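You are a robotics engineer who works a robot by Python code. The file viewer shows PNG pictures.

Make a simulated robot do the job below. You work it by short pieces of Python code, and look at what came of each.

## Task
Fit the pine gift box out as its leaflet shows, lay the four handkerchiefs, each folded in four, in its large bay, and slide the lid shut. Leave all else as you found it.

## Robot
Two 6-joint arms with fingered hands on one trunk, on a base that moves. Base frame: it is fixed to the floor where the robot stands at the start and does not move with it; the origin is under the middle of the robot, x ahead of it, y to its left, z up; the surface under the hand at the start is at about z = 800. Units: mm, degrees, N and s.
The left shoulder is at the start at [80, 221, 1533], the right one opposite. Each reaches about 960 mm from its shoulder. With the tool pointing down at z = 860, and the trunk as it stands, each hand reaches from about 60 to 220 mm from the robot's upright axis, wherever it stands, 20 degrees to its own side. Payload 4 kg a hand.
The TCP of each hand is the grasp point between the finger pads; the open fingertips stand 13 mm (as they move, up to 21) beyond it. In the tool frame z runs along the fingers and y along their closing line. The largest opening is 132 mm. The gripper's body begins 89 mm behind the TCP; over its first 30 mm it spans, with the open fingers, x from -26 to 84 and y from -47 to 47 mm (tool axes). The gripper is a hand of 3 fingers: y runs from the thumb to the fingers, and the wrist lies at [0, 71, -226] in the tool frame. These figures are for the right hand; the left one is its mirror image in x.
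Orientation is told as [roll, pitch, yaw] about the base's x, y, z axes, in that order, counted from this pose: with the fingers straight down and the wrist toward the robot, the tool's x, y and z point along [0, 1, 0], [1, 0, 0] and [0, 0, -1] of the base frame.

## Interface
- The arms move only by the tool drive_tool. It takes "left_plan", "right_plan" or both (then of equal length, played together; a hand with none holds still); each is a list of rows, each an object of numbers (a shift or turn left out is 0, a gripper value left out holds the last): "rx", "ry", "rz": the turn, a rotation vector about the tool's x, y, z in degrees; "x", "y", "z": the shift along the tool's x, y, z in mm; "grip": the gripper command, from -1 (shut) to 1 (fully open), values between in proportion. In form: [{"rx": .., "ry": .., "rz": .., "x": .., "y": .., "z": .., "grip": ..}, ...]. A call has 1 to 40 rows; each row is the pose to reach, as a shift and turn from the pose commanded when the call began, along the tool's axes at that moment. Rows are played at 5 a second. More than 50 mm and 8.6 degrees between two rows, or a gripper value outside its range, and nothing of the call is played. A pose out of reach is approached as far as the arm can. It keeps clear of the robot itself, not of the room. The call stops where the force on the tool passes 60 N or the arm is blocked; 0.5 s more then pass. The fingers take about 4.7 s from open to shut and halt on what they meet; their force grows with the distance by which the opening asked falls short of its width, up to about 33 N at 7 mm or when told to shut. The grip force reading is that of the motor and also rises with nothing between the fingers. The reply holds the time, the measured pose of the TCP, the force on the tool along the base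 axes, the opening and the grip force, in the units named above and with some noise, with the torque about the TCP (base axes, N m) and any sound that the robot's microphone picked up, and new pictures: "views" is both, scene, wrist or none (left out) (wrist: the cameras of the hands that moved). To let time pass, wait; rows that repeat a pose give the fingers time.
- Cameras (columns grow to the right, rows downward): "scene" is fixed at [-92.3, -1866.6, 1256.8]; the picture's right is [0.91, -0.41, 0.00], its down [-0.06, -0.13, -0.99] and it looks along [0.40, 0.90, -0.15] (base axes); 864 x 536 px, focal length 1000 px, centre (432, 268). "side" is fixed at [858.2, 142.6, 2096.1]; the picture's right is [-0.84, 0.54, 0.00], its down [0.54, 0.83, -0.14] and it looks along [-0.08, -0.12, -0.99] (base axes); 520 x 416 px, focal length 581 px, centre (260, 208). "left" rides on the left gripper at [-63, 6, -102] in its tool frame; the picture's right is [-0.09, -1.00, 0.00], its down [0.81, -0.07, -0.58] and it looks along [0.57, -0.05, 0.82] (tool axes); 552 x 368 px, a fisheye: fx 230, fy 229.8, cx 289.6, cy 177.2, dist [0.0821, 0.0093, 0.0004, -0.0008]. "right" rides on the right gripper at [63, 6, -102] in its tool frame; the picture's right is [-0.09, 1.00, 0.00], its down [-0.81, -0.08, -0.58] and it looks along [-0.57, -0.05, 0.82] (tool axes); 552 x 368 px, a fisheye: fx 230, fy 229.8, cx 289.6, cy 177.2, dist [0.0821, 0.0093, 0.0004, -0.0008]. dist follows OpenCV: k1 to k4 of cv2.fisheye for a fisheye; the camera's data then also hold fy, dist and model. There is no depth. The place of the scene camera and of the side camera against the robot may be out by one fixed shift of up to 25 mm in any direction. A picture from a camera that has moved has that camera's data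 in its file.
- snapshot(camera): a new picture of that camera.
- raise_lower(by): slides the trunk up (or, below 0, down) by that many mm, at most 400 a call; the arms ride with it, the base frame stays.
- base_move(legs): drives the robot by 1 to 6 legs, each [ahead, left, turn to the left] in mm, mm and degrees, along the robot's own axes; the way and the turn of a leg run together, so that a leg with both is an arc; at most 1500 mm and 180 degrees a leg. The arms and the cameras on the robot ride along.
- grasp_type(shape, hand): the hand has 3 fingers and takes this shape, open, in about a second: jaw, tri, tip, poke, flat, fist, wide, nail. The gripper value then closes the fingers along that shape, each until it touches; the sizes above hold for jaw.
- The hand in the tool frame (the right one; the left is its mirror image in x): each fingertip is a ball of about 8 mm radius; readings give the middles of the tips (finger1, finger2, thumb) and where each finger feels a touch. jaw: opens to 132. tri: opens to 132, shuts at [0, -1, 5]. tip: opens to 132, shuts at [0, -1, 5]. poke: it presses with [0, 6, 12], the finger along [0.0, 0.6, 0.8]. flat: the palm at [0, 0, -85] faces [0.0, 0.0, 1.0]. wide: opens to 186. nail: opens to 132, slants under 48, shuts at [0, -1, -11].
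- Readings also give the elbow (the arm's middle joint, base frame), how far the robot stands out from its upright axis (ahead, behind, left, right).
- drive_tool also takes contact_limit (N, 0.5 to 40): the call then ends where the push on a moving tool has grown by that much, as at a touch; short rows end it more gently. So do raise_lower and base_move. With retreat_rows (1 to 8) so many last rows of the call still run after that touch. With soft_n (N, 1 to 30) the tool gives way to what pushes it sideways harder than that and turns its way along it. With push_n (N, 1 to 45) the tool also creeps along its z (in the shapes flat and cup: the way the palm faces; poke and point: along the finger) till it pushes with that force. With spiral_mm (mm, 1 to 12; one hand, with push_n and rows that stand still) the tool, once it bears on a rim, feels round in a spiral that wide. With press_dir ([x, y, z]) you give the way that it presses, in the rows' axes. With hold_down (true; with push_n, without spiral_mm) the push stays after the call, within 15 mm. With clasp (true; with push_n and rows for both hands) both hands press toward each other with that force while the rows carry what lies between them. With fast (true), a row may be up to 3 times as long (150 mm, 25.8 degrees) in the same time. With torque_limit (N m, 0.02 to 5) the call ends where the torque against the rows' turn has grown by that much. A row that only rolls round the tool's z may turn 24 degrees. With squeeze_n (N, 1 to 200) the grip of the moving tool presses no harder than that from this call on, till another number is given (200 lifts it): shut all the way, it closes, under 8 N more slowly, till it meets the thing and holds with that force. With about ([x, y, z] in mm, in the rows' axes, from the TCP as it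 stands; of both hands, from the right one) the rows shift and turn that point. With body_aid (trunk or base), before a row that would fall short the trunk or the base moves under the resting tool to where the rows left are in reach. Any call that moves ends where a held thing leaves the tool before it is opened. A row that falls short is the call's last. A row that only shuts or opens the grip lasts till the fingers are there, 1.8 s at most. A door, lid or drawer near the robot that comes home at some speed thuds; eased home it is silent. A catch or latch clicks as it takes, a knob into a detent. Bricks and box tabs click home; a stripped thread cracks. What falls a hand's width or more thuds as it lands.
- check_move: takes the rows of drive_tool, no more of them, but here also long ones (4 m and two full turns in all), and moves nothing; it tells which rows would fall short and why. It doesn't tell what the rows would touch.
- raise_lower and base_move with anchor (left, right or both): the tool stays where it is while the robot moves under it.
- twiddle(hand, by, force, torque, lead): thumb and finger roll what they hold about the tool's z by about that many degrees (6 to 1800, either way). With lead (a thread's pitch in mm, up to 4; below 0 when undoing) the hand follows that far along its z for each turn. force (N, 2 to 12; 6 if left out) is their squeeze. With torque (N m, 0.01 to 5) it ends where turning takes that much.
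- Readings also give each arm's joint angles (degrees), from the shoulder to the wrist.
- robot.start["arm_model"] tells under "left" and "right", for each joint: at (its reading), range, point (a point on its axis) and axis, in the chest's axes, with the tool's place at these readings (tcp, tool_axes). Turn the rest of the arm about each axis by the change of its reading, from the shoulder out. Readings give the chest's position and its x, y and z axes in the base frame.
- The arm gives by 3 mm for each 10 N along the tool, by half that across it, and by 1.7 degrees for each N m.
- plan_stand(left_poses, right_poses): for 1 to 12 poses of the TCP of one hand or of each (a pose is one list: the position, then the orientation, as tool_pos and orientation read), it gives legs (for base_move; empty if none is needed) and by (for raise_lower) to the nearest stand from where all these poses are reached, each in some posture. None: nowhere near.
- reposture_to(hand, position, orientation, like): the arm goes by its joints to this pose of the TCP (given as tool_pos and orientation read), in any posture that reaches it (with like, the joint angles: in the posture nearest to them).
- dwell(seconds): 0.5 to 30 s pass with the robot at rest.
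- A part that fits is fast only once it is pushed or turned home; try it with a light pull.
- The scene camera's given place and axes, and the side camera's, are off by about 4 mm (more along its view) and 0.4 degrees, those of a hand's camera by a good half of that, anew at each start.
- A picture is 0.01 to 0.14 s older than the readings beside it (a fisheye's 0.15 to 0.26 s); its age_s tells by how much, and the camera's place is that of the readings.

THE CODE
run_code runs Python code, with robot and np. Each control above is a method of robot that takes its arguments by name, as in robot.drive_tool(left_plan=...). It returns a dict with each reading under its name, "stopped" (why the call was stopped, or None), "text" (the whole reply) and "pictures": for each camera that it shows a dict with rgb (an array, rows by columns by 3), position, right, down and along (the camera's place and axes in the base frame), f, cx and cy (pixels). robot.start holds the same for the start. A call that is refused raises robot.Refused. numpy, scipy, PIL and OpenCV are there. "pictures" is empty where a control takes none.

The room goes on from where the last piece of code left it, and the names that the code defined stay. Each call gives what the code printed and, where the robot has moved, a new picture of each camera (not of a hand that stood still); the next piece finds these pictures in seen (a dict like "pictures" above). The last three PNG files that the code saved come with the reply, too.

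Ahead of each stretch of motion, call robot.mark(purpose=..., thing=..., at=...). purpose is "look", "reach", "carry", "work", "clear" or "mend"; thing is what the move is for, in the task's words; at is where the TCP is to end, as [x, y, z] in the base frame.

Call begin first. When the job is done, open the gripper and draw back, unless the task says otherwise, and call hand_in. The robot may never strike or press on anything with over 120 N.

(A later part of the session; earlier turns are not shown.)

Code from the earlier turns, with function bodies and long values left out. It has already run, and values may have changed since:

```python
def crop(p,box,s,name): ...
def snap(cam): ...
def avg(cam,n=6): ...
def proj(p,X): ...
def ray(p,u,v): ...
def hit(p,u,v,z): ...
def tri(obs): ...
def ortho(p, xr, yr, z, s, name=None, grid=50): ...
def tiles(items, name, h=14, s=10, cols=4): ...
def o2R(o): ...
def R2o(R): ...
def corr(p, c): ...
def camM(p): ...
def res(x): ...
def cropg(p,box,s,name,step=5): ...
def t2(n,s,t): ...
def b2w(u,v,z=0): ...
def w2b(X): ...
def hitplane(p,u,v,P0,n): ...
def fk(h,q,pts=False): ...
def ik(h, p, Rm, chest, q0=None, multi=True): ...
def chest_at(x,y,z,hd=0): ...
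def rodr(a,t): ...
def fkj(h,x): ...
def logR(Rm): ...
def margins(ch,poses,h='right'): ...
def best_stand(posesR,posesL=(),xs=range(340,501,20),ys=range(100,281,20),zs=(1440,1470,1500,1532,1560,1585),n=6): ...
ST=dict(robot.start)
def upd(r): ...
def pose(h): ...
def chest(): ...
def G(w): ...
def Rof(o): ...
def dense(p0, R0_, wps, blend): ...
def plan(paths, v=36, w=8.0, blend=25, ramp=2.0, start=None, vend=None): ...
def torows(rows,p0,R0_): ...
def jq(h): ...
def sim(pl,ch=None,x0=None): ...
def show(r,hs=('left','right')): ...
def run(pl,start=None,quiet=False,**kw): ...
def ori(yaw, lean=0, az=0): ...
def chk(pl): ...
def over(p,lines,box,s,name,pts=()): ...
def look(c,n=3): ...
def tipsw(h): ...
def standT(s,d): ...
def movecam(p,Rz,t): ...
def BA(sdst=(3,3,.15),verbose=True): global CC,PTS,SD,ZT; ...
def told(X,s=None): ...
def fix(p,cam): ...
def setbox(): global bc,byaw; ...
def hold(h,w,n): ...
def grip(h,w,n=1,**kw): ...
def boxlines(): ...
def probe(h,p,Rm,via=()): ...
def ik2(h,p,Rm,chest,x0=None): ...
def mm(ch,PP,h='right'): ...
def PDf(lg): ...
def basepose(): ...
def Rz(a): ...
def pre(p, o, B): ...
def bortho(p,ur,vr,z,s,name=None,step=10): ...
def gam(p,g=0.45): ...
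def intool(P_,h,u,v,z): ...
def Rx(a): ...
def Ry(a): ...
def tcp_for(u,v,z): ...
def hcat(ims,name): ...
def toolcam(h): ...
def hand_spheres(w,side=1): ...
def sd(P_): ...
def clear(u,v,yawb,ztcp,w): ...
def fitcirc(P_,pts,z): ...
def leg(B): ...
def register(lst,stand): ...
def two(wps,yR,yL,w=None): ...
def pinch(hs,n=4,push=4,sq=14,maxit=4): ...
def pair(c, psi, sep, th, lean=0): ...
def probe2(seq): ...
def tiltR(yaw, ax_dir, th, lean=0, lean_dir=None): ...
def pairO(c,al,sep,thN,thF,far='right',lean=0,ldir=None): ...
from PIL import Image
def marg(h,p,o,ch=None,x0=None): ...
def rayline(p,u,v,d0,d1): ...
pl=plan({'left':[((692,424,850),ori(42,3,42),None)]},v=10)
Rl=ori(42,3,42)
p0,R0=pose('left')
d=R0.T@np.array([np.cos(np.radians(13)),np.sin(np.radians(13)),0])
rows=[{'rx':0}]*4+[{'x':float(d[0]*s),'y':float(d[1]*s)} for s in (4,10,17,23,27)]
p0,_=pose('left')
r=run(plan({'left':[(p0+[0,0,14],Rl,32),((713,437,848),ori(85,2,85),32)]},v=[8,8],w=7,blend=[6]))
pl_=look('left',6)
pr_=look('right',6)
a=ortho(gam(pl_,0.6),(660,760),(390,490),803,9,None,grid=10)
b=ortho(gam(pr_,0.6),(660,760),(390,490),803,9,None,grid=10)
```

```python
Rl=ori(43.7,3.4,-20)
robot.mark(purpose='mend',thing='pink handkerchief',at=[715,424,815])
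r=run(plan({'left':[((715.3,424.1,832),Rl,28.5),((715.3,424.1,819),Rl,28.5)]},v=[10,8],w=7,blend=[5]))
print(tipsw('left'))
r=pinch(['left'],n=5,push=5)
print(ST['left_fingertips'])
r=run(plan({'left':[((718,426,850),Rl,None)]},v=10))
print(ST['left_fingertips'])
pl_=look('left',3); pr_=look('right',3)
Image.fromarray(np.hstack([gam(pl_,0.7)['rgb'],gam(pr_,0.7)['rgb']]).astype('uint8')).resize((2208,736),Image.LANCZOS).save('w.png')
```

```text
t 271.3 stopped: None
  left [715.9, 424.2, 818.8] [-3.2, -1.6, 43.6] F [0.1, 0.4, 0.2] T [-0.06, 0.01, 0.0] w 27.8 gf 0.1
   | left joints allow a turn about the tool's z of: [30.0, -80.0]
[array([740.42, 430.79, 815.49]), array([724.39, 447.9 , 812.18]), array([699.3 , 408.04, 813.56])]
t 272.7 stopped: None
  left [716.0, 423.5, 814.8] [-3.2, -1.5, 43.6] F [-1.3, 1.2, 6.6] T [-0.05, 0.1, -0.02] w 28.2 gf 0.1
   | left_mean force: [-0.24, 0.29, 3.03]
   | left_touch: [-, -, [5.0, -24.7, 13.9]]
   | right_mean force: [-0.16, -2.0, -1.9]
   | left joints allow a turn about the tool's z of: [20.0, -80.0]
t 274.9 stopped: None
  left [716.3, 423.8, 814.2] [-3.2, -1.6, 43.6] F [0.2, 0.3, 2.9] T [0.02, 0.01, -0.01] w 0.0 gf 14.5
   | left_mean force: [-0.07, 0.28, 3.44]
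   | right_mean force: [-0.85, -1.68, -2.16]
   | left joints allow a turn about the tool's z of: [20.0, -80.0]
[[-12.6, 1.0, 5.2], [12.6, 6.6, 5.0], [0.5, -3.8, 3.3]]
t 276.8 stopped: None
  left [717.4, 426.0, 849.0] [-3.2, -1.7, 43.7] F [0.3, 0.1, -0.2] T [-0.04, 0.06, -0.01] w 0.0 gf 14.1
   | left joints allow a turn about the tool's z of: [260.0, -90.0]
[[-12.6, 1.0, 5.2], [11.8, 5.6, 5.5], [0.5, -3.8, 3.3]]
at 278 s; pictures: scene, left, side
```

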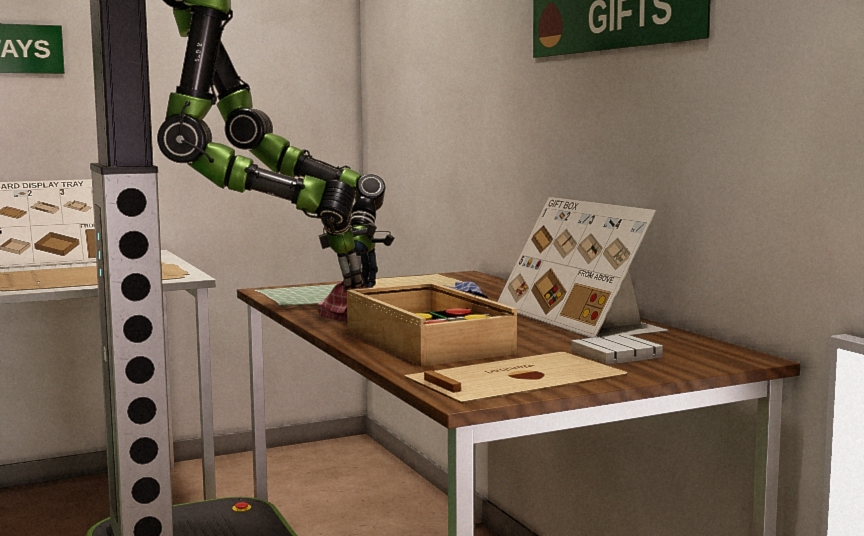

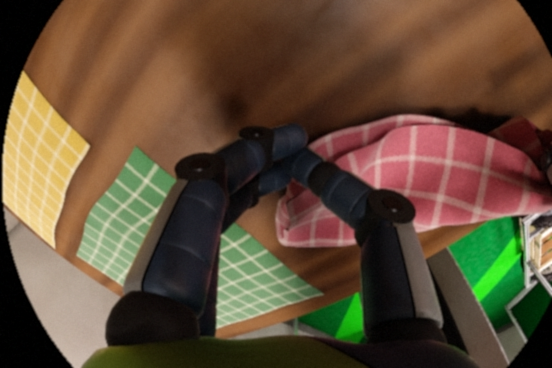

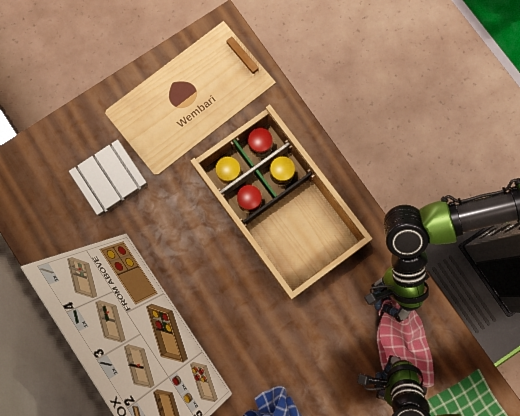

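```python
pl=plan({'left':[((722,462,930),ori(44,14,-35),None),((715,490,1070),ori(46,36,-45),None)],
         'right':[((665,300,945),ori(-97,22,25),None),((690,305,1070),ori(-97,30,10),None)]},v=[16,24],w=6,blend=[20])
if chk(pl):
    robot.mark(purpose='mend',thing='pink handkerchief',at=[715,490,1070])
    r=run(pl)
    ps=look('scene',8); pl_=look('left',3); pr_=look('right',3); pd=look('side',4)
    cropg(gam(ps,0.6),(300,160,440,310),7,'s.png',step=10)
    Image.fromarray(np.hstack([gam(pl_,0.7)['rgb'],gam(pr_,0.7)['rgb']]).astype('uint8')).resize((1656,552),Image.LANCZOS).save('w.png')
```

```text
left 14 rows; margins [32, 31, 29, 27, 25, 24, 23, 22, 21, 20, 19, 18, 18, 18] end [-13. -10. 113.  52. -95.  55.] max dj 6
right 14 rows; margins [3, 2, 2, 2, 2, 2, 2, 1, 1, 1, 0, 0, 0, 0] end [ 13. -25. 126.  52. -81.  74.] max dj 4
every row is in reach
t 281.1 stopped: None
  left [715.3, 490.6, 1070.3] [-36.0, 0.7, 46.0] F [1.3, -0.9, -3.3] T [-0.16, 0.05, -0.08] w 0.0 gf 14.2
  right [690.1, 304.7, 1069.8] [28.6, 8.7, -94.3] F [-2.1, -2.9, -3.1] T [0.45, -0.52, 0.11] w 0.0 gf 14.6
   | left joints allow a turn about the tool's z of: [50.0, -100.0]
   | right joints allow a turn about the tool's z of: [60.0, -60.0]
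at 281 s; pictures: scene, right, left, side, s.png, w.png
```

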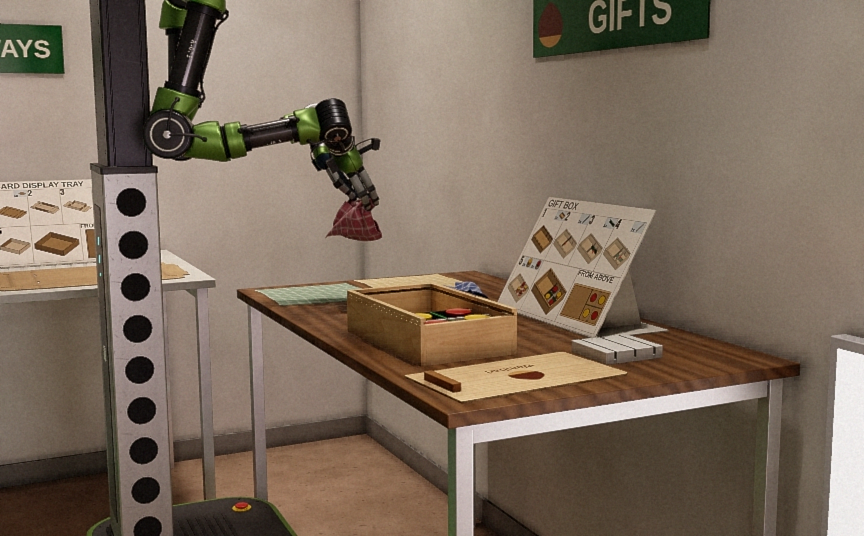

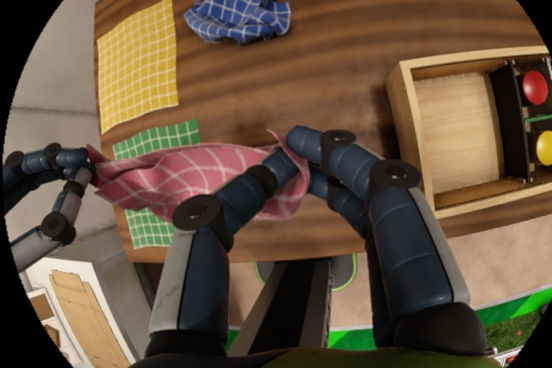

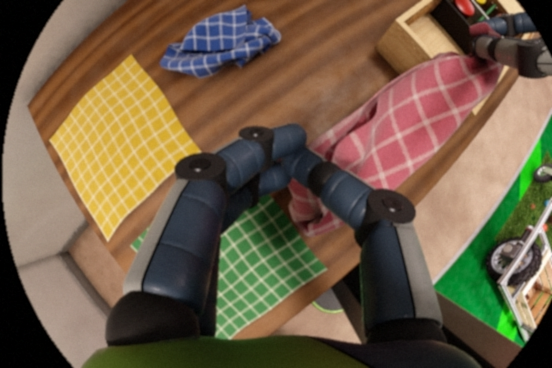

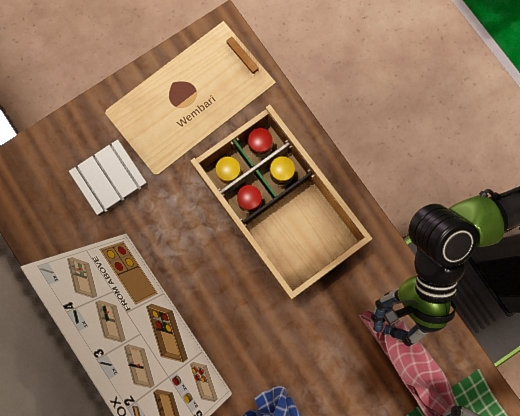

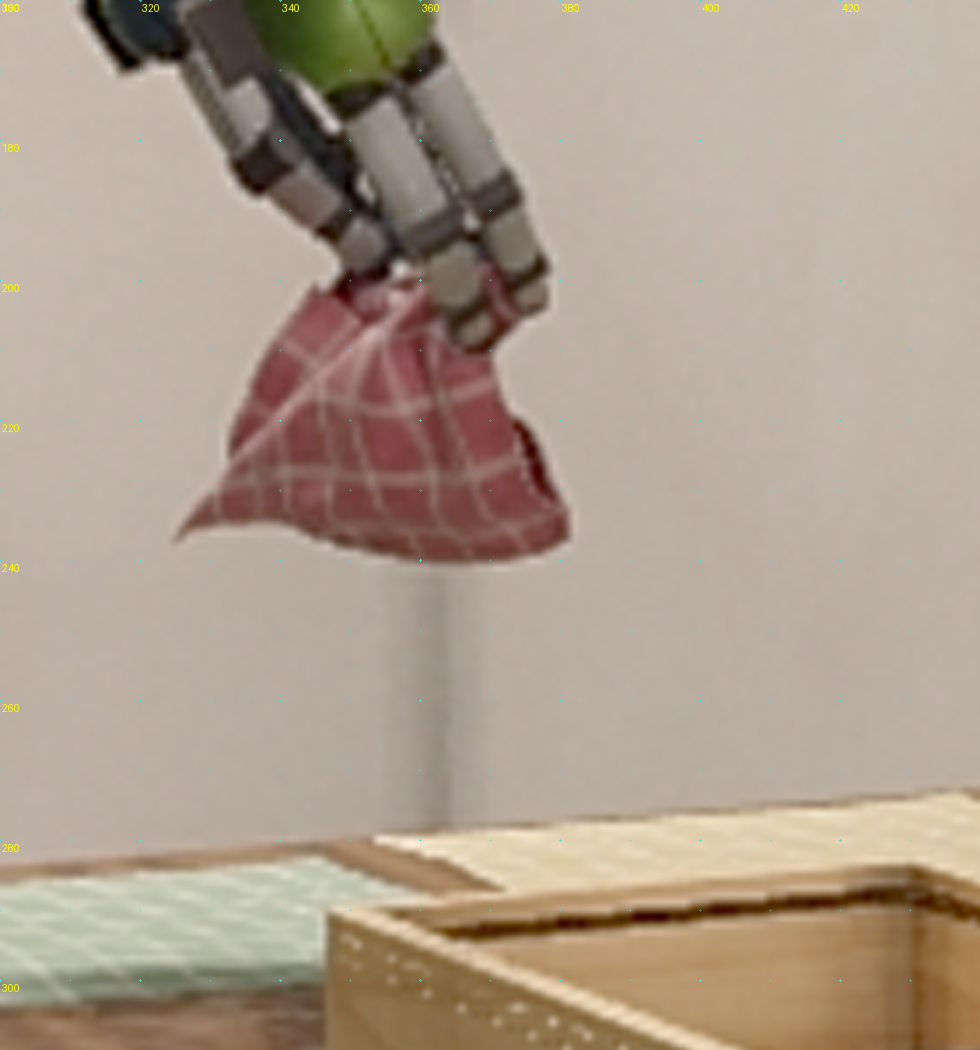

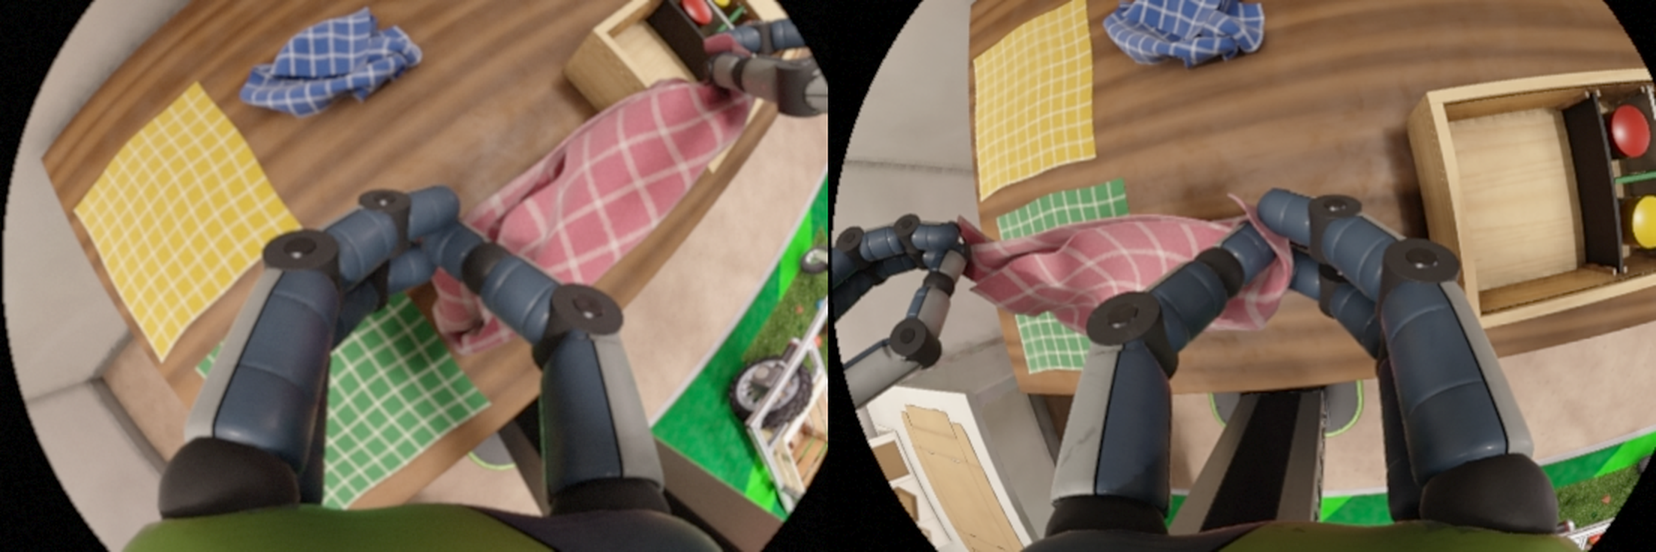

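```python
pr_=look('right',12); pl_=look('left',10); pd=look('side',10)
cropg(gam(pr_,0.6),(50,115,200,235),9,'r.png',step=10)
cropg(gam(pl_,0.6),(250,90,420,250),7,'l.png',step=10)
cropg(gam(pd,0.6),(350,300,470,416),9,'d.png',step=10)
```

```text
at 281 s; pictures: r.png, l.png, d.png
```

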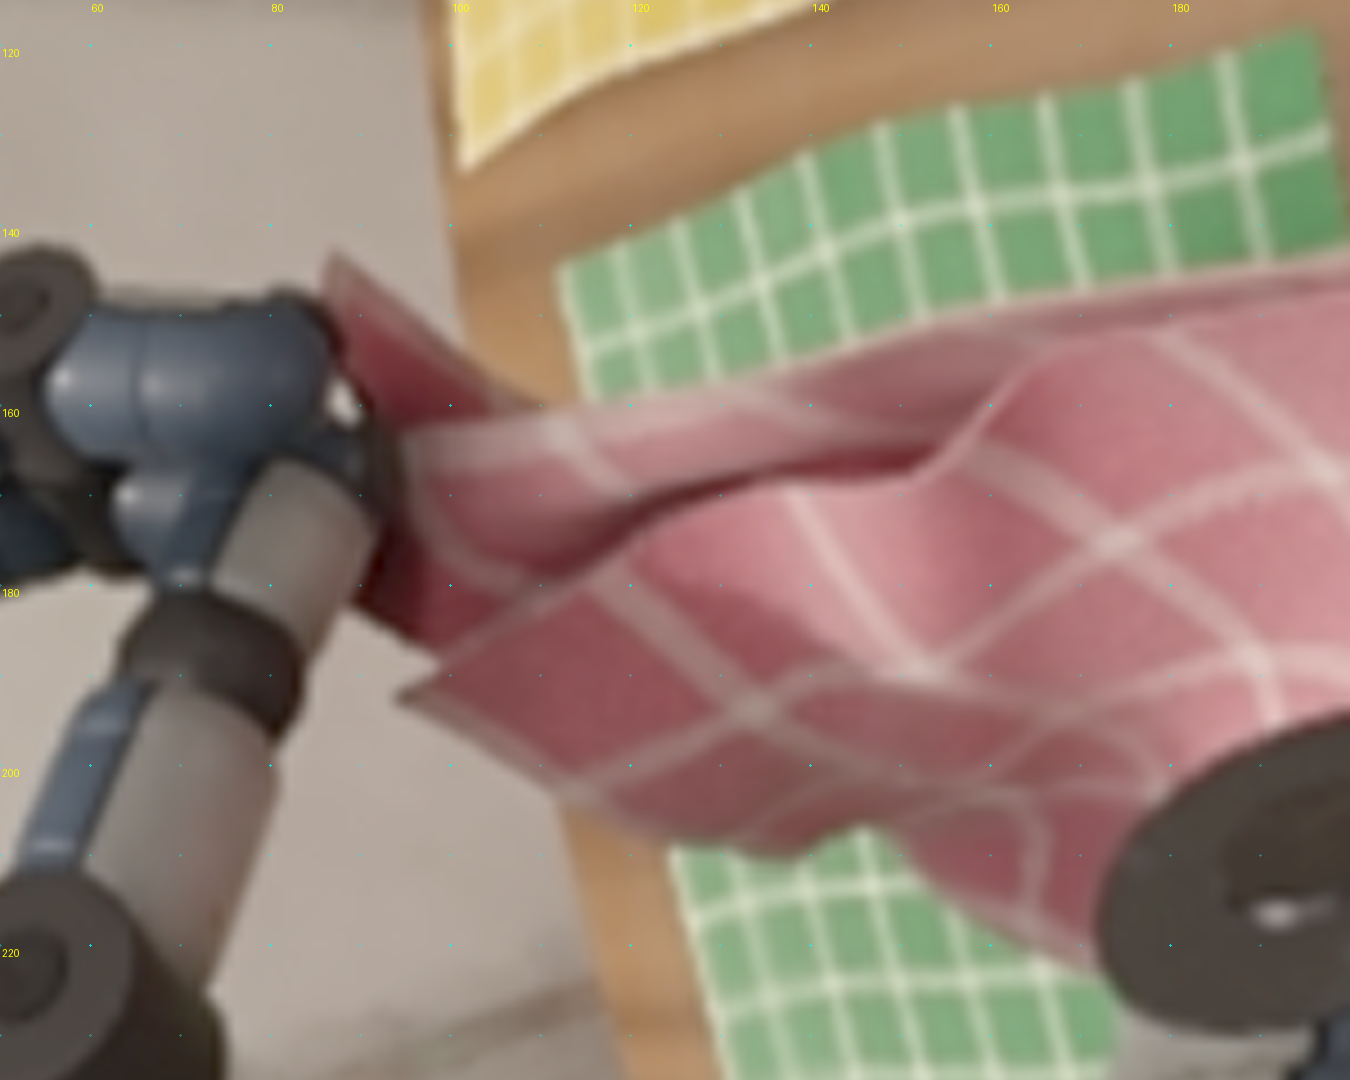

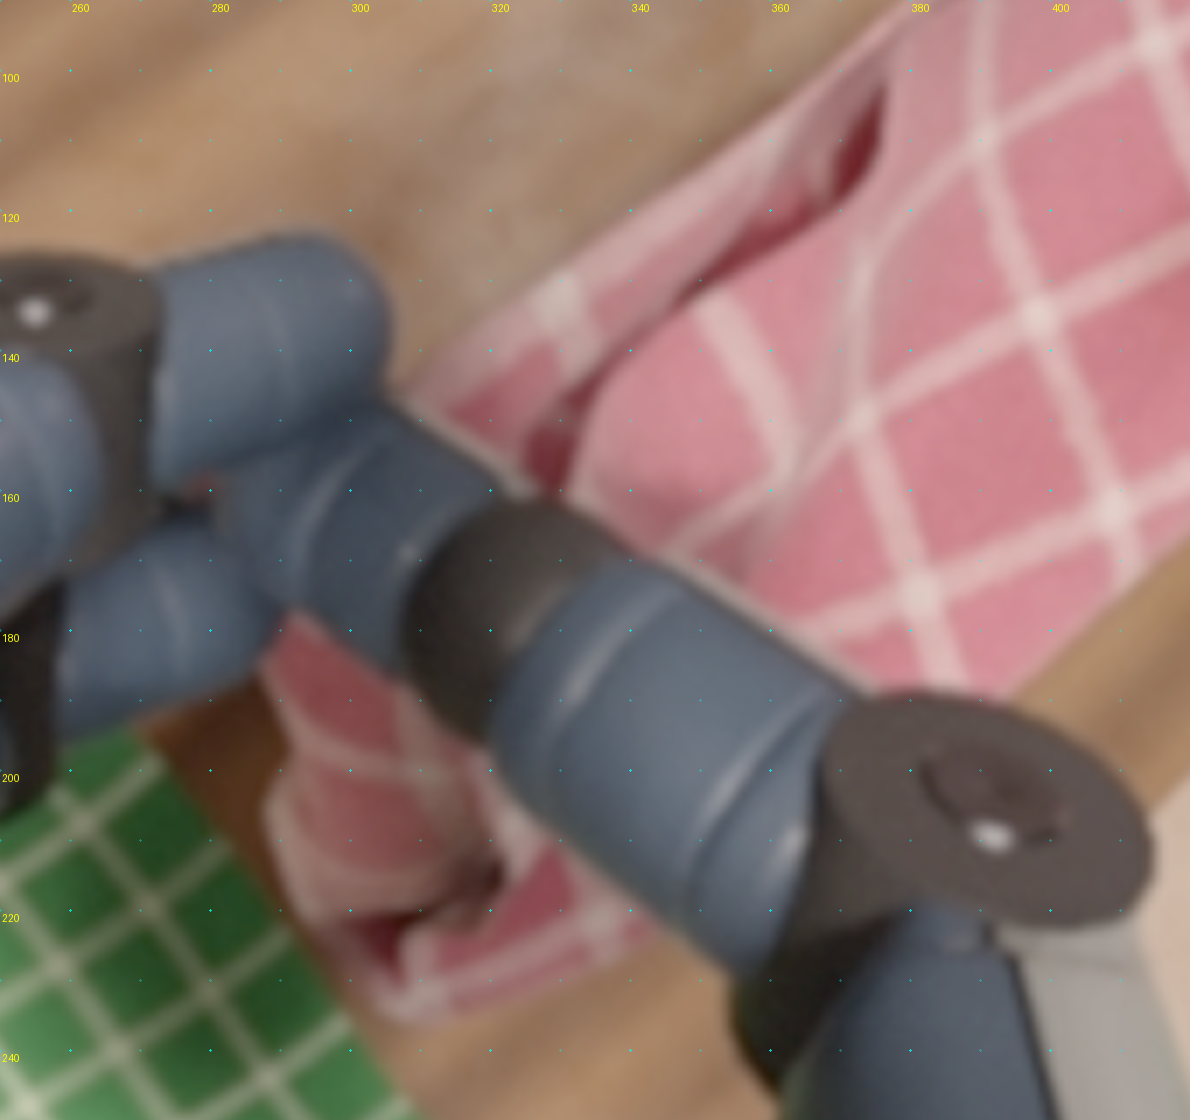

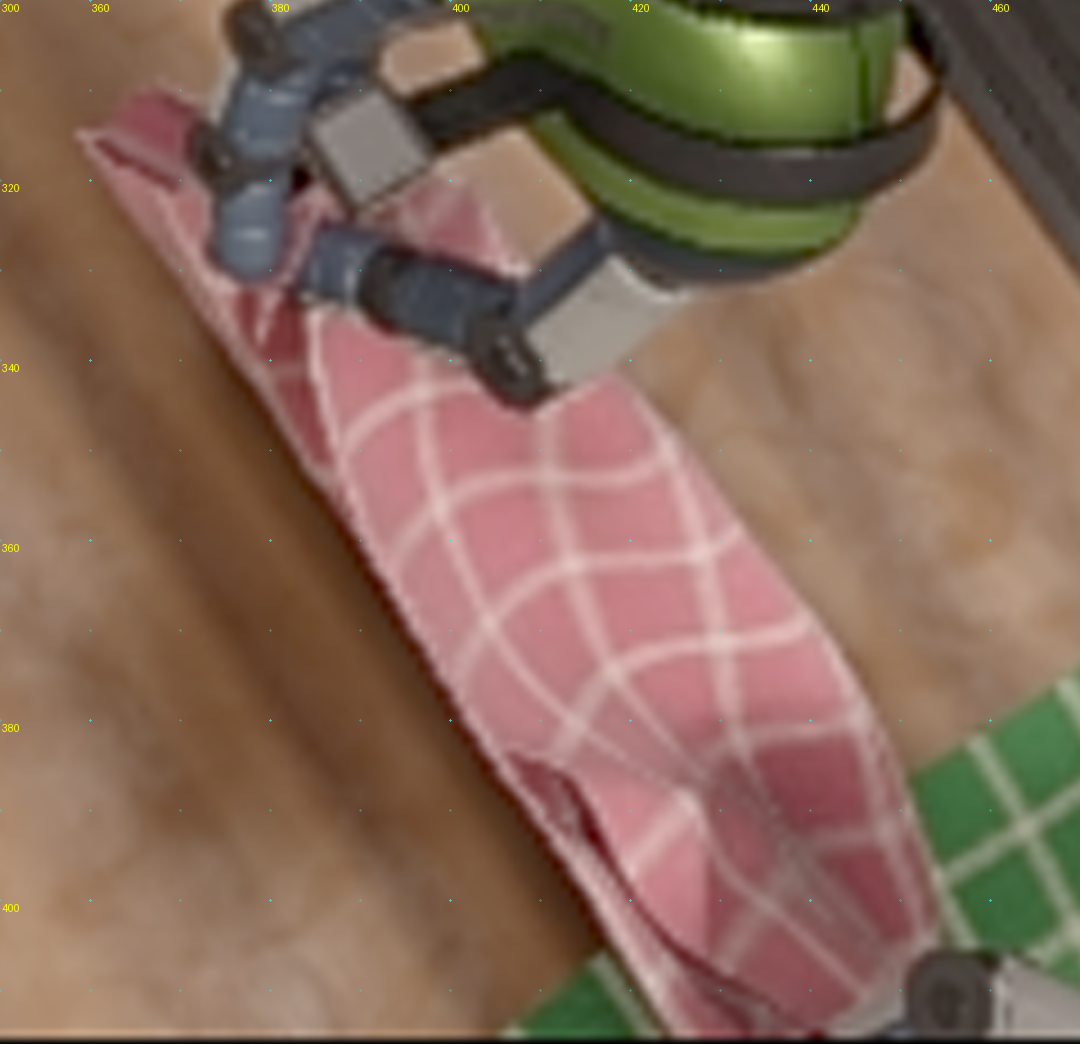

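```python
def camat(h,p,Rm):
    # predicted hand camera at a TCP pose
    cur=look(h,1); p0,R0=pose(h); q=dict(cur); T=Rm@R0.T
    q['position']=np.asarray(p,float)+T@(np.asarray(cur['position'])-p0)
    for k in ('right','down','along'): q[k]=T@np.asarray(cur[k])
    return q
cur=look('right',1); p0,R0=pose('right')
def camR(p,Rm):
    q=dict(cur); T=Rm@R0.T; q['position']=np.asarray(p,float)+T@(np.asarray(cur['position'])-p0)
    for k in ('right','down','along'): q[k]=T@np.asarray(cur[k])
    return q
C=np.array([760,440,960.])
res=[]
for P in [(620,300,960),(640,320,1000),(600,330,1000),(660,300,980)]:
  for yaw in (-10,-25,-40,-55,-70,-90):
    for ln in (50,65,80):
      for d in (0,-15,-30):
        Rm=ori(yaw,ln,yaw+90+d); m=marg('right',P,Rm)
        if m>=3:
            q=camR(P,Rm); res.append((P,yaw,ln,yaw+90+d,m,proj(q,C).round(),proj(q,C+[0,0,60]).round(),proj(ps,np.array(P)+Rm@[0,71,-226]).round()))
for r_ in res: print(r_)
print(proj(ps,C))
print([[marg('left',(760,440,1215),ori(yaw,ln,az)) for ln in (30,45,60)] for yaw,az in ((45,-45),(60,-40),(90,-20),(120,10),(150,30))])
```

```text
((620, 300, 960), -40, 80, 35, 3, array([269.,  52.]), array([276.,   0.]), array([305., 237.]))
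((660, 300, 980), -25, 80, 35, 3, array([248.,  62.]), array([268.,   9.]), array([321., 218.]))
((660, 300, 980), -40, 80, 35, 5, array([243.,  74.]), array([247.,  19.]), array([323., 227.]))
((660, 300, 980), -55, 65, 35, 3, array([234.,  51.]), array([218.,  -5.]), array([328., 208.]))
[376.78 240.75]
[[2, 14, 22], [12, 20, 21], [17, 15, 16], [18, 18, 11], [-11, -16, -23]]
at 281 s; pictures: none, as the robot has not moved
```

```python
pl=plan({'left':[((722,480,1100),ori(52,38,-42),None),((742,460,1160),ori(66,42,-34),None),((760,440,1215),ori(80,45,-25),None)],
         'right':[((688,296,1066),ori(-95,33,10),42),((680,285,1025),ori(-70,55,20),42),((660,300,982),ori(-40,80,35),42)]},v=[7,20,20],w=7,blend=[8,20])
if chk(pl):
    robot.mark(purpose='mend',thing='pink handkerchief',at=[760,440,1215])
    r=run(pl)
    robot.dwell(0.6)
    ps=look('scene',8); pl_=look('left',3); pr_=look('right',4); pd=look('side',4)
    cropg(gam(ps,0.6),(320,125,430,300),6.5,'s.png',step=10)
    cropg(gam(pr_,0.6),(130,0,400,200),5,'r.png',step=10)
```

```text
left 17 rows; margins [18, 18, 19, 20, 21, 22, 22, 22, 22, 22, 20, 19, 18, 17, 16, 16, 16] end [-26.  -7. 129.  40. -71.  94.] max dj 3
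right 17 rows; margins [0, 0, 0, -1, -2, -2, -5, -5, -5, -4, -4, -3, -1, 1, 3, 4, 5] end [  43.  -18.   83.   61. -107.  -38.] max dj 11
right hand would fall short: row 7, 8, 9, 10, 11, 12, 13, 14, 15, 16, 17 (row 7: the arm would meet the robot's body; short by 3.0 mm and 3.0 degrees; another posture of the arm reaches the last pose; with body_aid the robot looks for a place from which the rows are in reach)
at 281 s; pictures: scene, side
```

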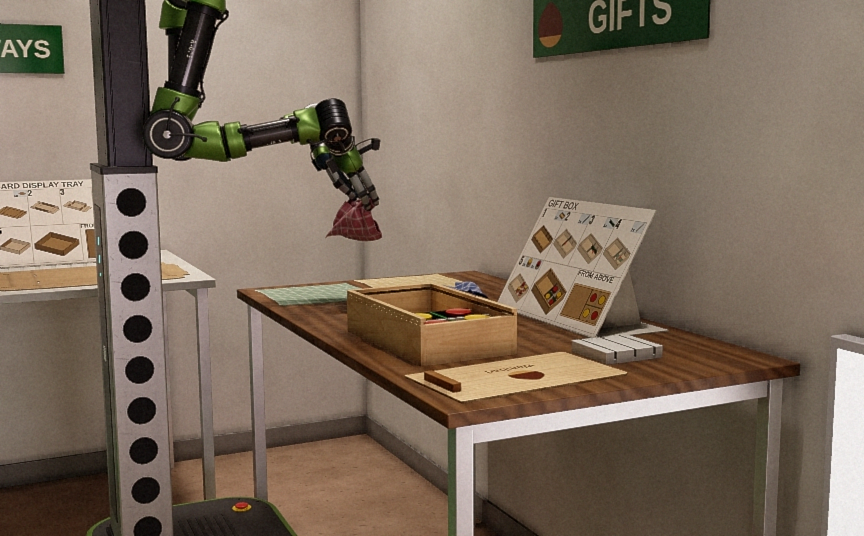

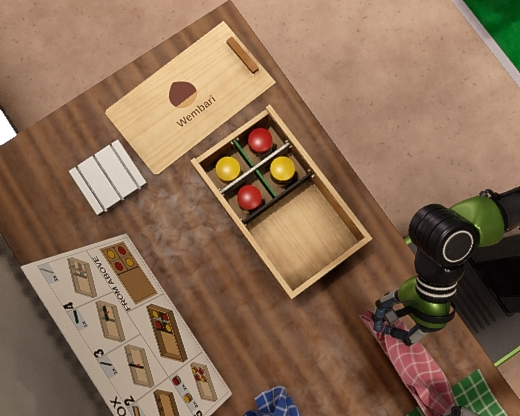

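```python
pl=plan({'left':[((728,480,1100),ori(52,38,-42),None),((765,460,1160),ori(66,42,-34),None),((790,440,1215),ori(80,45,-25),None)],
         'right':[((702,298,1060),ori(-94,32,12),42),((708,295,1010),ori(-65,52,28),42),((685,305,978),ori(-40,78,37),42)]},v=[7,20,20],w=7,blend=[8,20])
if chk(pl):
    robot.mark(purpose='mend',thing='pink handkerchief',at=[790,440,1215])
    r=run(pl)
    ps=look('scene',8); pl_=look('left',3); pr_=look('right',4); pd=look('side',4)
    cropg(gam(ps,0.6),(330,125,440,300),6.5,'s.png',step=10)
    cropg(gam(pr_,0.6),(130,0,400,200),5,'r.png',step=10)
```

```text
left 17 rows; margins [18, 18, 19, 20, 21, 21, 23, 24, 24, 25, 24, 23, 22, 21, 20, 20, 20] end [-24.  -3. 125.  42. -72.  93.] max dj 3
right 17 rows; margins [1, 1, 1, 1, 1, 1, 0, 0, 1, 2, 3, 4, 4, 5, 7, 8, 8] end [  37.  -15.   81.   63. -105.  -33.] max dj 10
every row is in reach
t 285.4 stopped: None
  left [790.8, 439.4, 1214.4] [-43.9, 10.7, 75.7] F [1.7, -1.6, -2.5] T [0.03, -0.01, 0.02] w 0.0 gf 14.3
  right [685.2, 305.1, 978.4] [77.8, -13.1, -50.6] F [0.2, -5.9, -6.7] T [0.83, -0.75, 0.66] w 43.8 gf 0.1
   | left joints allow a turn about the tool's z of: [60.0, -60.0]
   | right joints allow a turn about the tool's z of: [150.0, -60.0]
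at 287 s; pictures: scene, right, left, side, s.png, r.png
```

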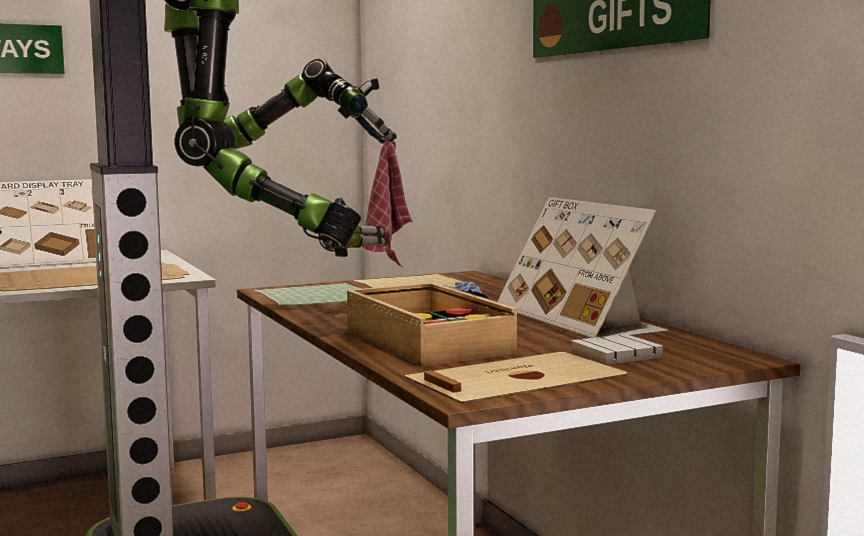

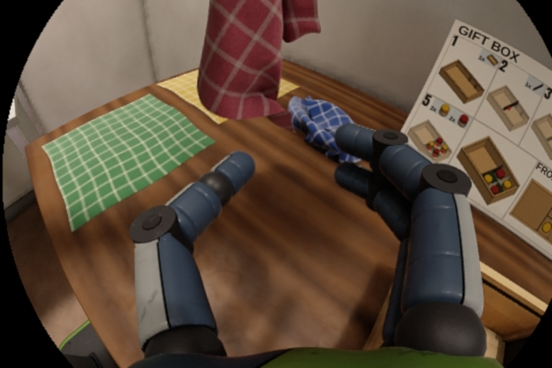

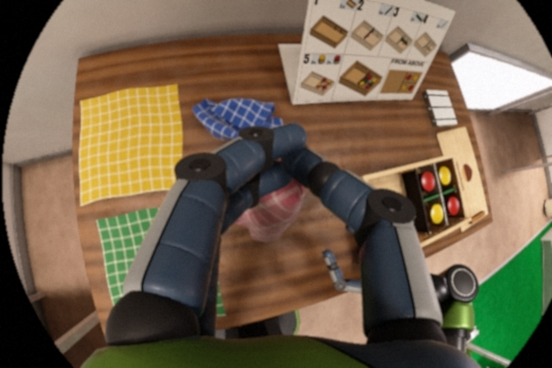

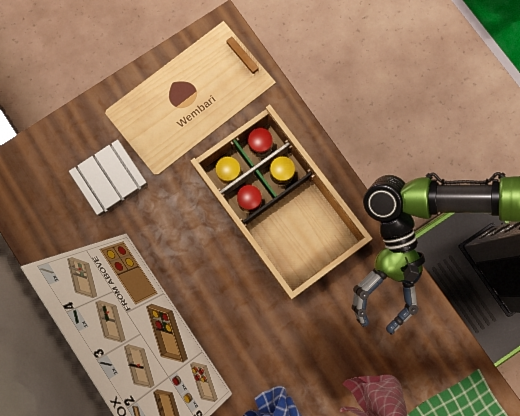

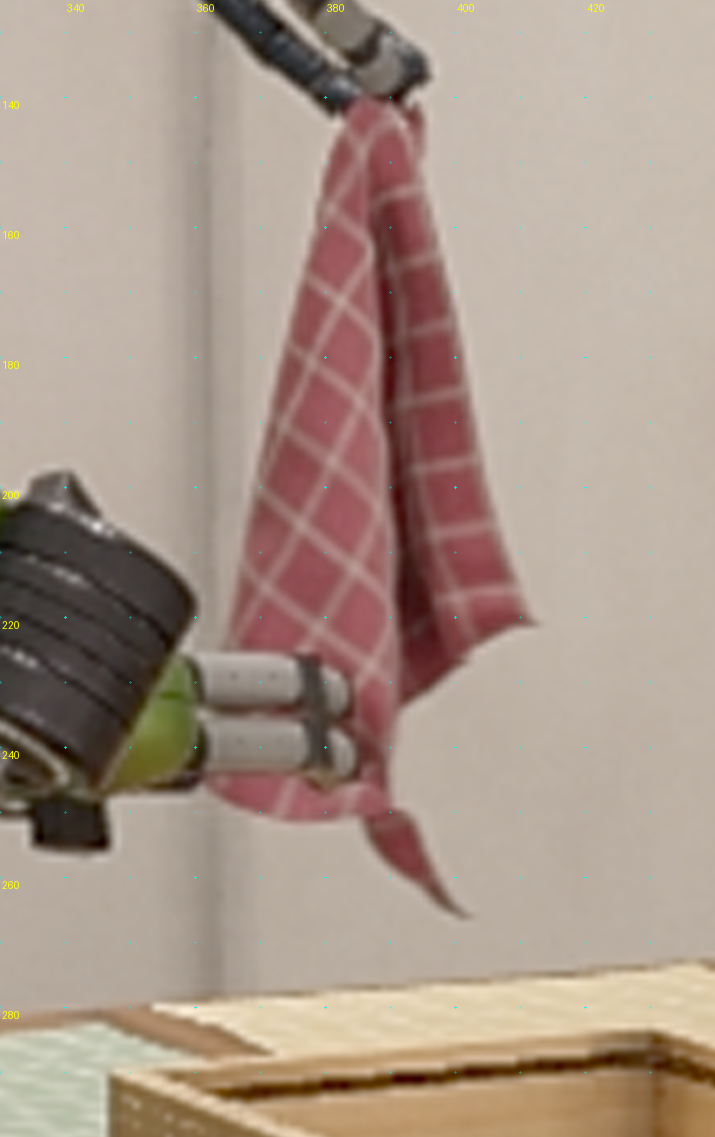

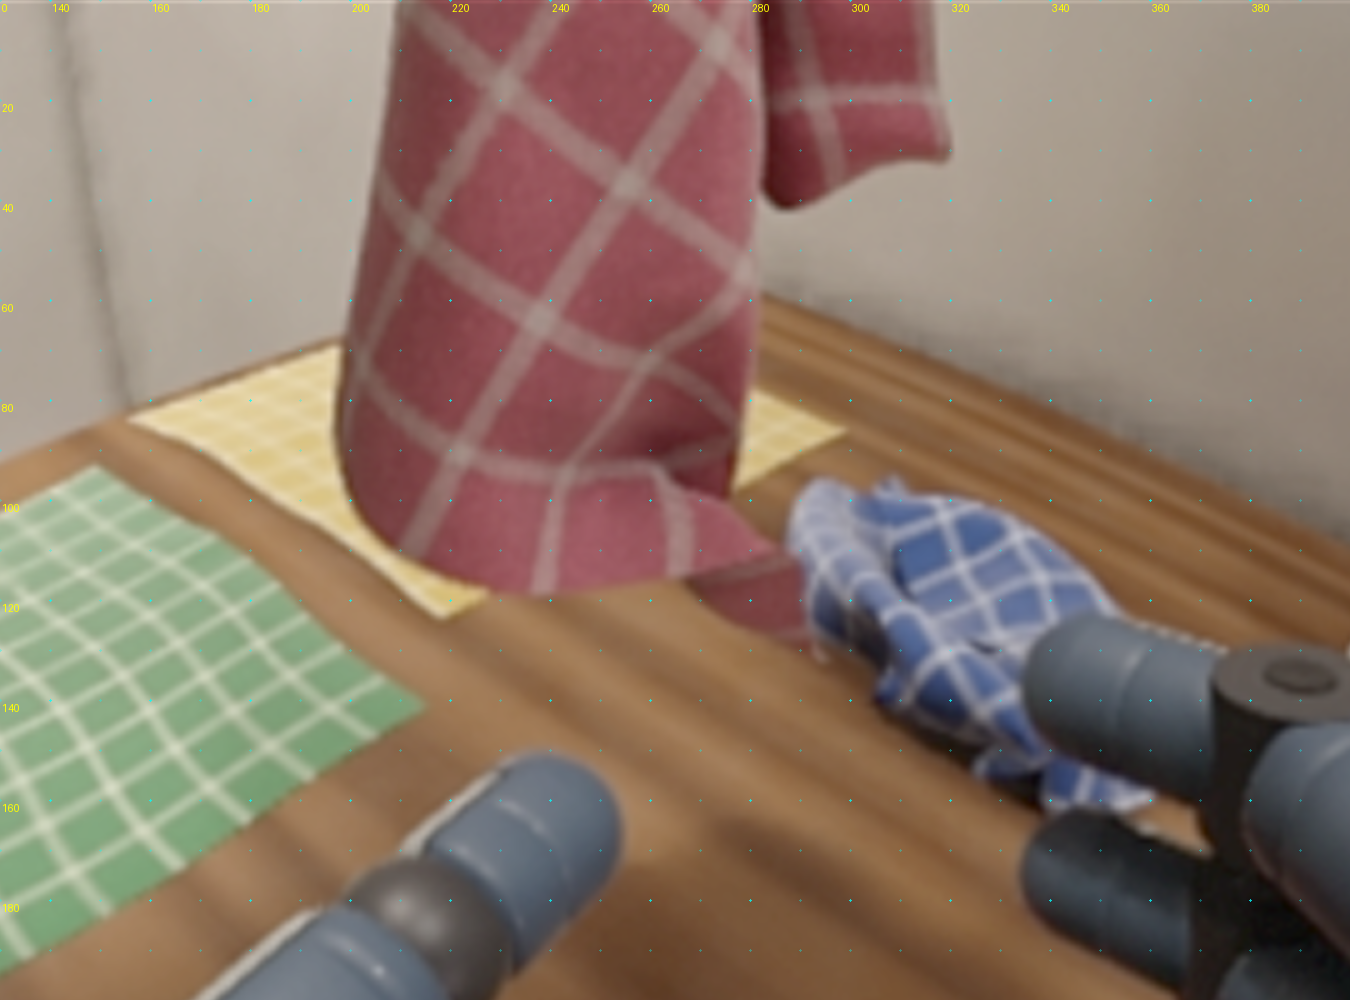

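```python
ps=look('scene',14); pr_=look('right',8); pd=look('side',8); pl_=look('left',6)
cropg(gam(ps,0.6),(380,185,425,240),18,'s.png',step=5)
cropg(gam(pr_,0.6),(270,0,335,55),14,'r.png',step=5)
cropg(gam(pd,0.6),(325,360,420,416),12,'d.png',step=5)
for a,b in [((412.5,220.5),(320,31)),((409.5,214.5),(317,19)),((399,217.5),(293,19.5)),((402,264.5),(295,131))]:
    X,e=tri([(ps,*a),(pr_,*b)]); print(X.round(1),e,proj(pd,X).round(1),proj(pl_,X).round(1))
```

```text
[ 836.2  392.1 1011. ] [array([-0.,  0.]), array([ 0. , -0.1])] [340.1 409.7] [280.7 155.3]
[ 829.1  394.1 1024.7] [array([-0.1,  0.5]), array([ 0.3, -1.3])] [345.1 409.9] [282.2 158.2]
[ 807.   407.4 1019.6] [array([ 0.1, -0.4]), array([-0.2,  1.1])] [359.1 408.8] [274.8 175.8]
[800.  376.9 905.2] [array([-0.4,  0.4]), array([ 0.8, -0.9])] [343.7 382.3] [279.9 185.7]
at 287 s; pictures: s.png, r.png, d.png
```

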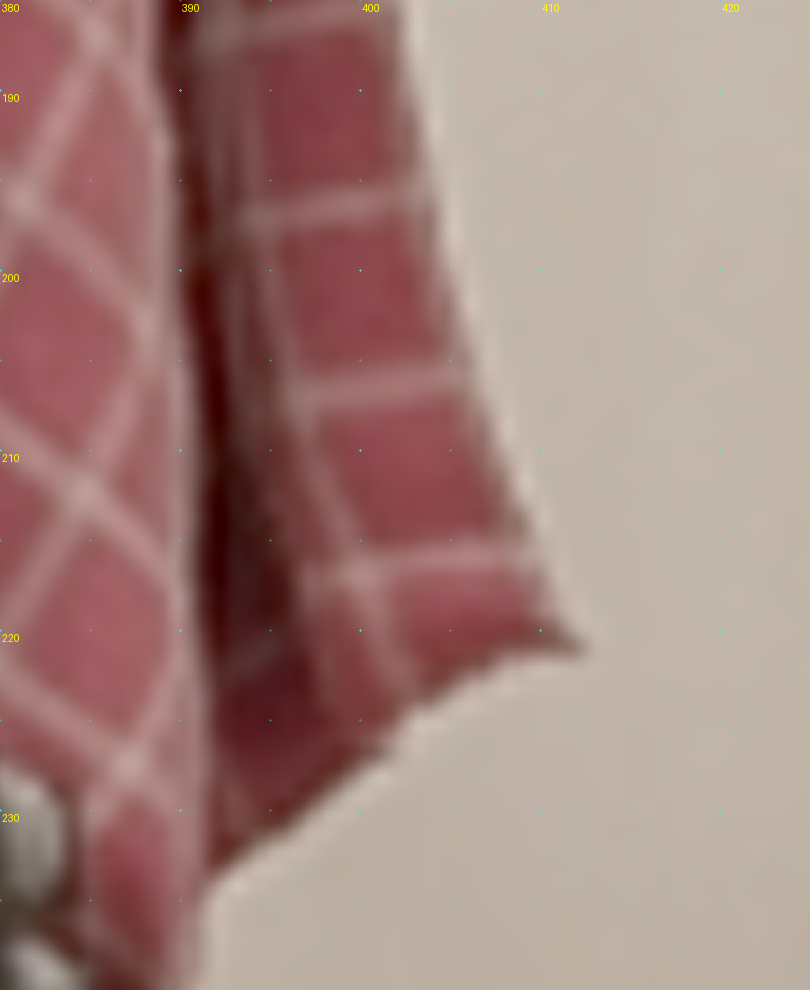

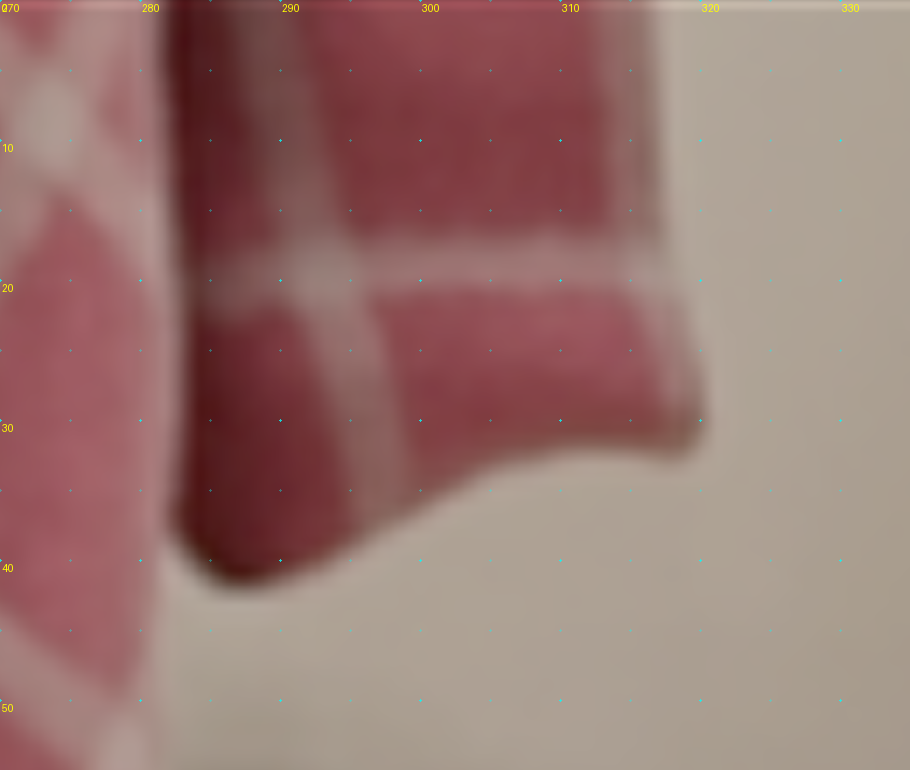

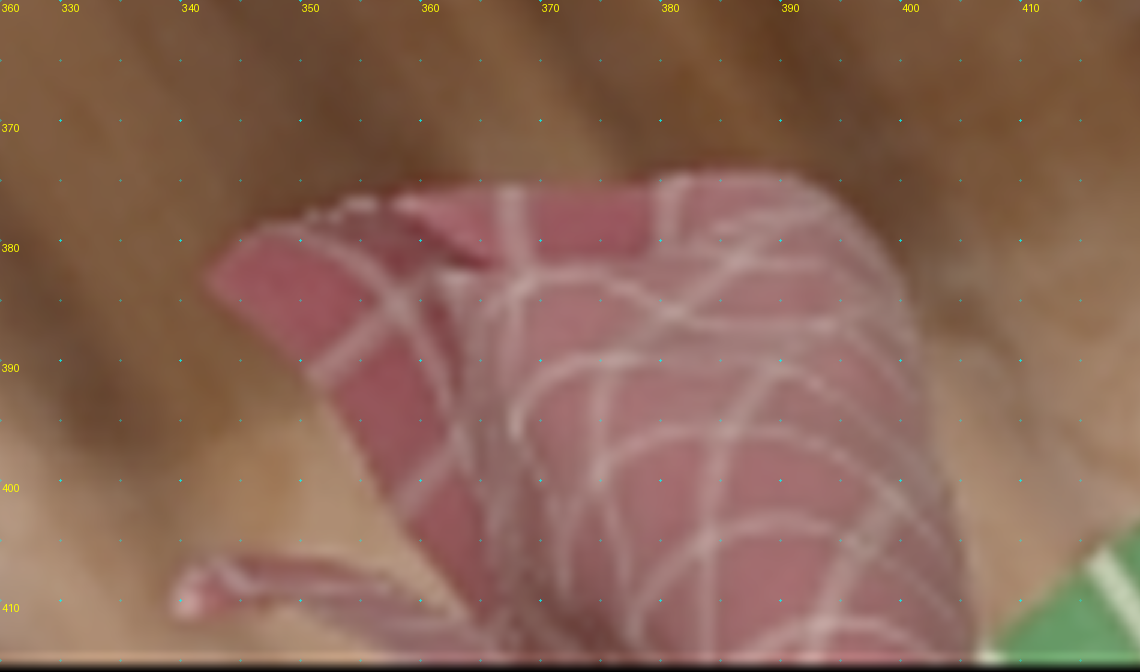

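```python
for dx,dy,dz in [(0,0,0),(-60,0,0),(-60,-40,0),(-100,0,0),(-60,0,-40)]:
    P=np.array([819,400,1026])+[dx,dy,dz]
    print((dx,dy,dz),'L',marg('left',np.array([790,440,1215])+[dx,dy,dz],ori(80,45,-25)))
    for yaw in (-105,-121,-140,-155):
        print('   ',yaw,[marg('right',P,ori(yaw,ln,yaw+270),x0=np.array([0,0,110,30,-70,100.])) for ln in (0,10,20,30,45)])
print(probe('right',(819,400,1026),ori(-121,20,149),via=[((740,270,1000),ori(-70,40,20)),((850,320,1030),ori(-110,0,0))]))
```

```text
(0, 0, 0) L 20
    -105 [29, 23, 19, 16, 17]
    -121 [38, 32, 27, 24, 21]
    -140 [19, 20, 21, 21, 23]
    -155 [1, 4, 7, 9, 12]
(-60, 0, 0) L 12
    -105 [28, 21, 16, 12, 9]
    -121 [30, 31, 25, 21, 17]
    -140 [17, 18, 19, 19, 20]
    -155 [-2, 2, 5, 7, 10]
(-60, -40, 0) L 15
    -105 [25, 18, 13, 9, 5]
    -121 [29, 27, 22, 17, 13]
    -140 [23, 24, 24, 23, 23]
    -155 [5, 8, 11, 12, 14]
(-100, 0, 0) L 7
    -105 [26, 21, 15, 11, 6]
    -121 [24, 28, 25, 20, 15]
    -140 [15, 17, 18, 19, 18]
    -155 [-4, 0, 4, 7, 10]
(-60, 0, -40) L 17
    -105 [32, 26, 21, 17, 14]
    -121 [29, 34, 30, 26, 21]
    -140 [19, 22, 23, 24, 26]
    -155 [-1, 4, 9, 12, 17]
every row is in reach
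at 287 s; pictures: scene, side
```

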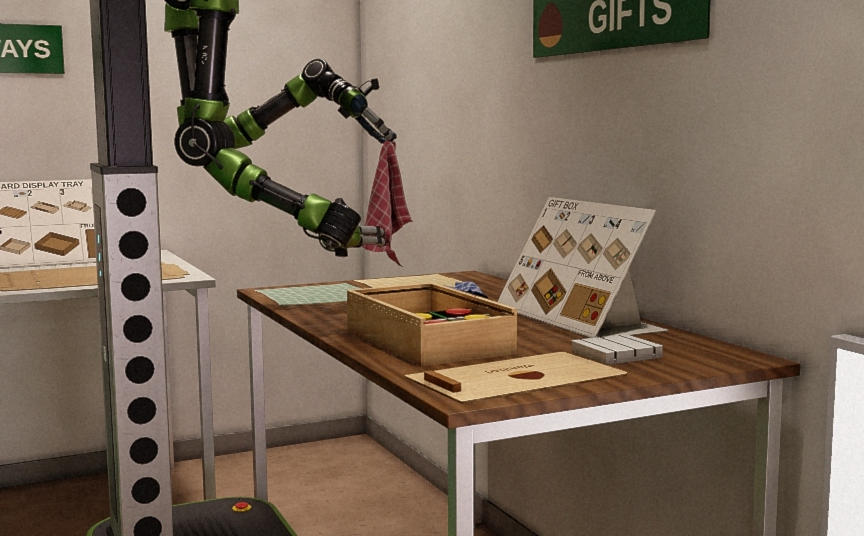

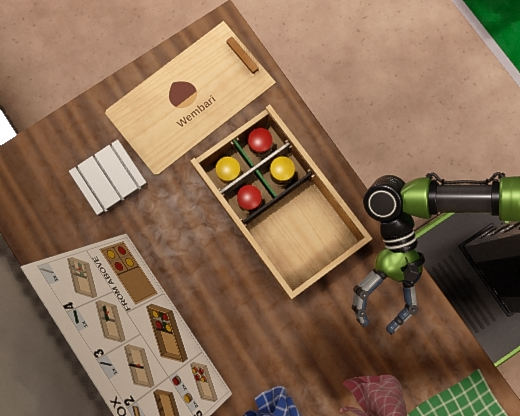

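```python
Rg=ori(-121,42,149); Pg=np.array([819,400,1026.]); e_=np.array([np.cos(np.radians(-31)),np.sin(np.radians(-31)),0])
pl=plan({'right':[((775,275,1000),ori(-72,36,35),34),((865,310,1030),ori(-105,20,120),34),(Pg+50*e_+[0,0,8],Rg,34)]},v=[30,30,16],w=8,blend=[30,25])
if chk(pl):
    robot.mark(purpose='mend',thing='pink handkerchief',at=Pg.tolist())
    r=run(pl)
    ps=look('scene',8); pr2=look('right',6); pl_=look('left',3)
    over(gam(pr2,0.6),[[(836.2,392.1,1011),(829.1,394.1,1024.7),(807,407.4,1019.6)]],np.array((190,60,400,260)),5,'r.png',pts=[Pg])
    cropg(gam(ps,0.6),(360,125,480,280),7,'s.png',step=10)
```

```text
right 20 rows; margins [8, 8, 8, 9, 11, 13, 13, 13, 14, 14, 15, 15, 16, 17, 18, 18, 19, 21, 23, 23] end [  3.  41.  34.  54. -90. 126.] max dj 12
every row is in reach
t 291.8 stopped: None
  right [862.0, 374.2, 1032.7] [-42.4, 0.1, -120.7] F [5.1, 1.4, -1.3] T [-0.03, 0.68, 0.58] w 33.6 gf 0.1
   | right joints allow a turn about the tool's z of: [40.0, -10.0]
at 292 s; pictures: scene, right, side, r.png, s.png
```

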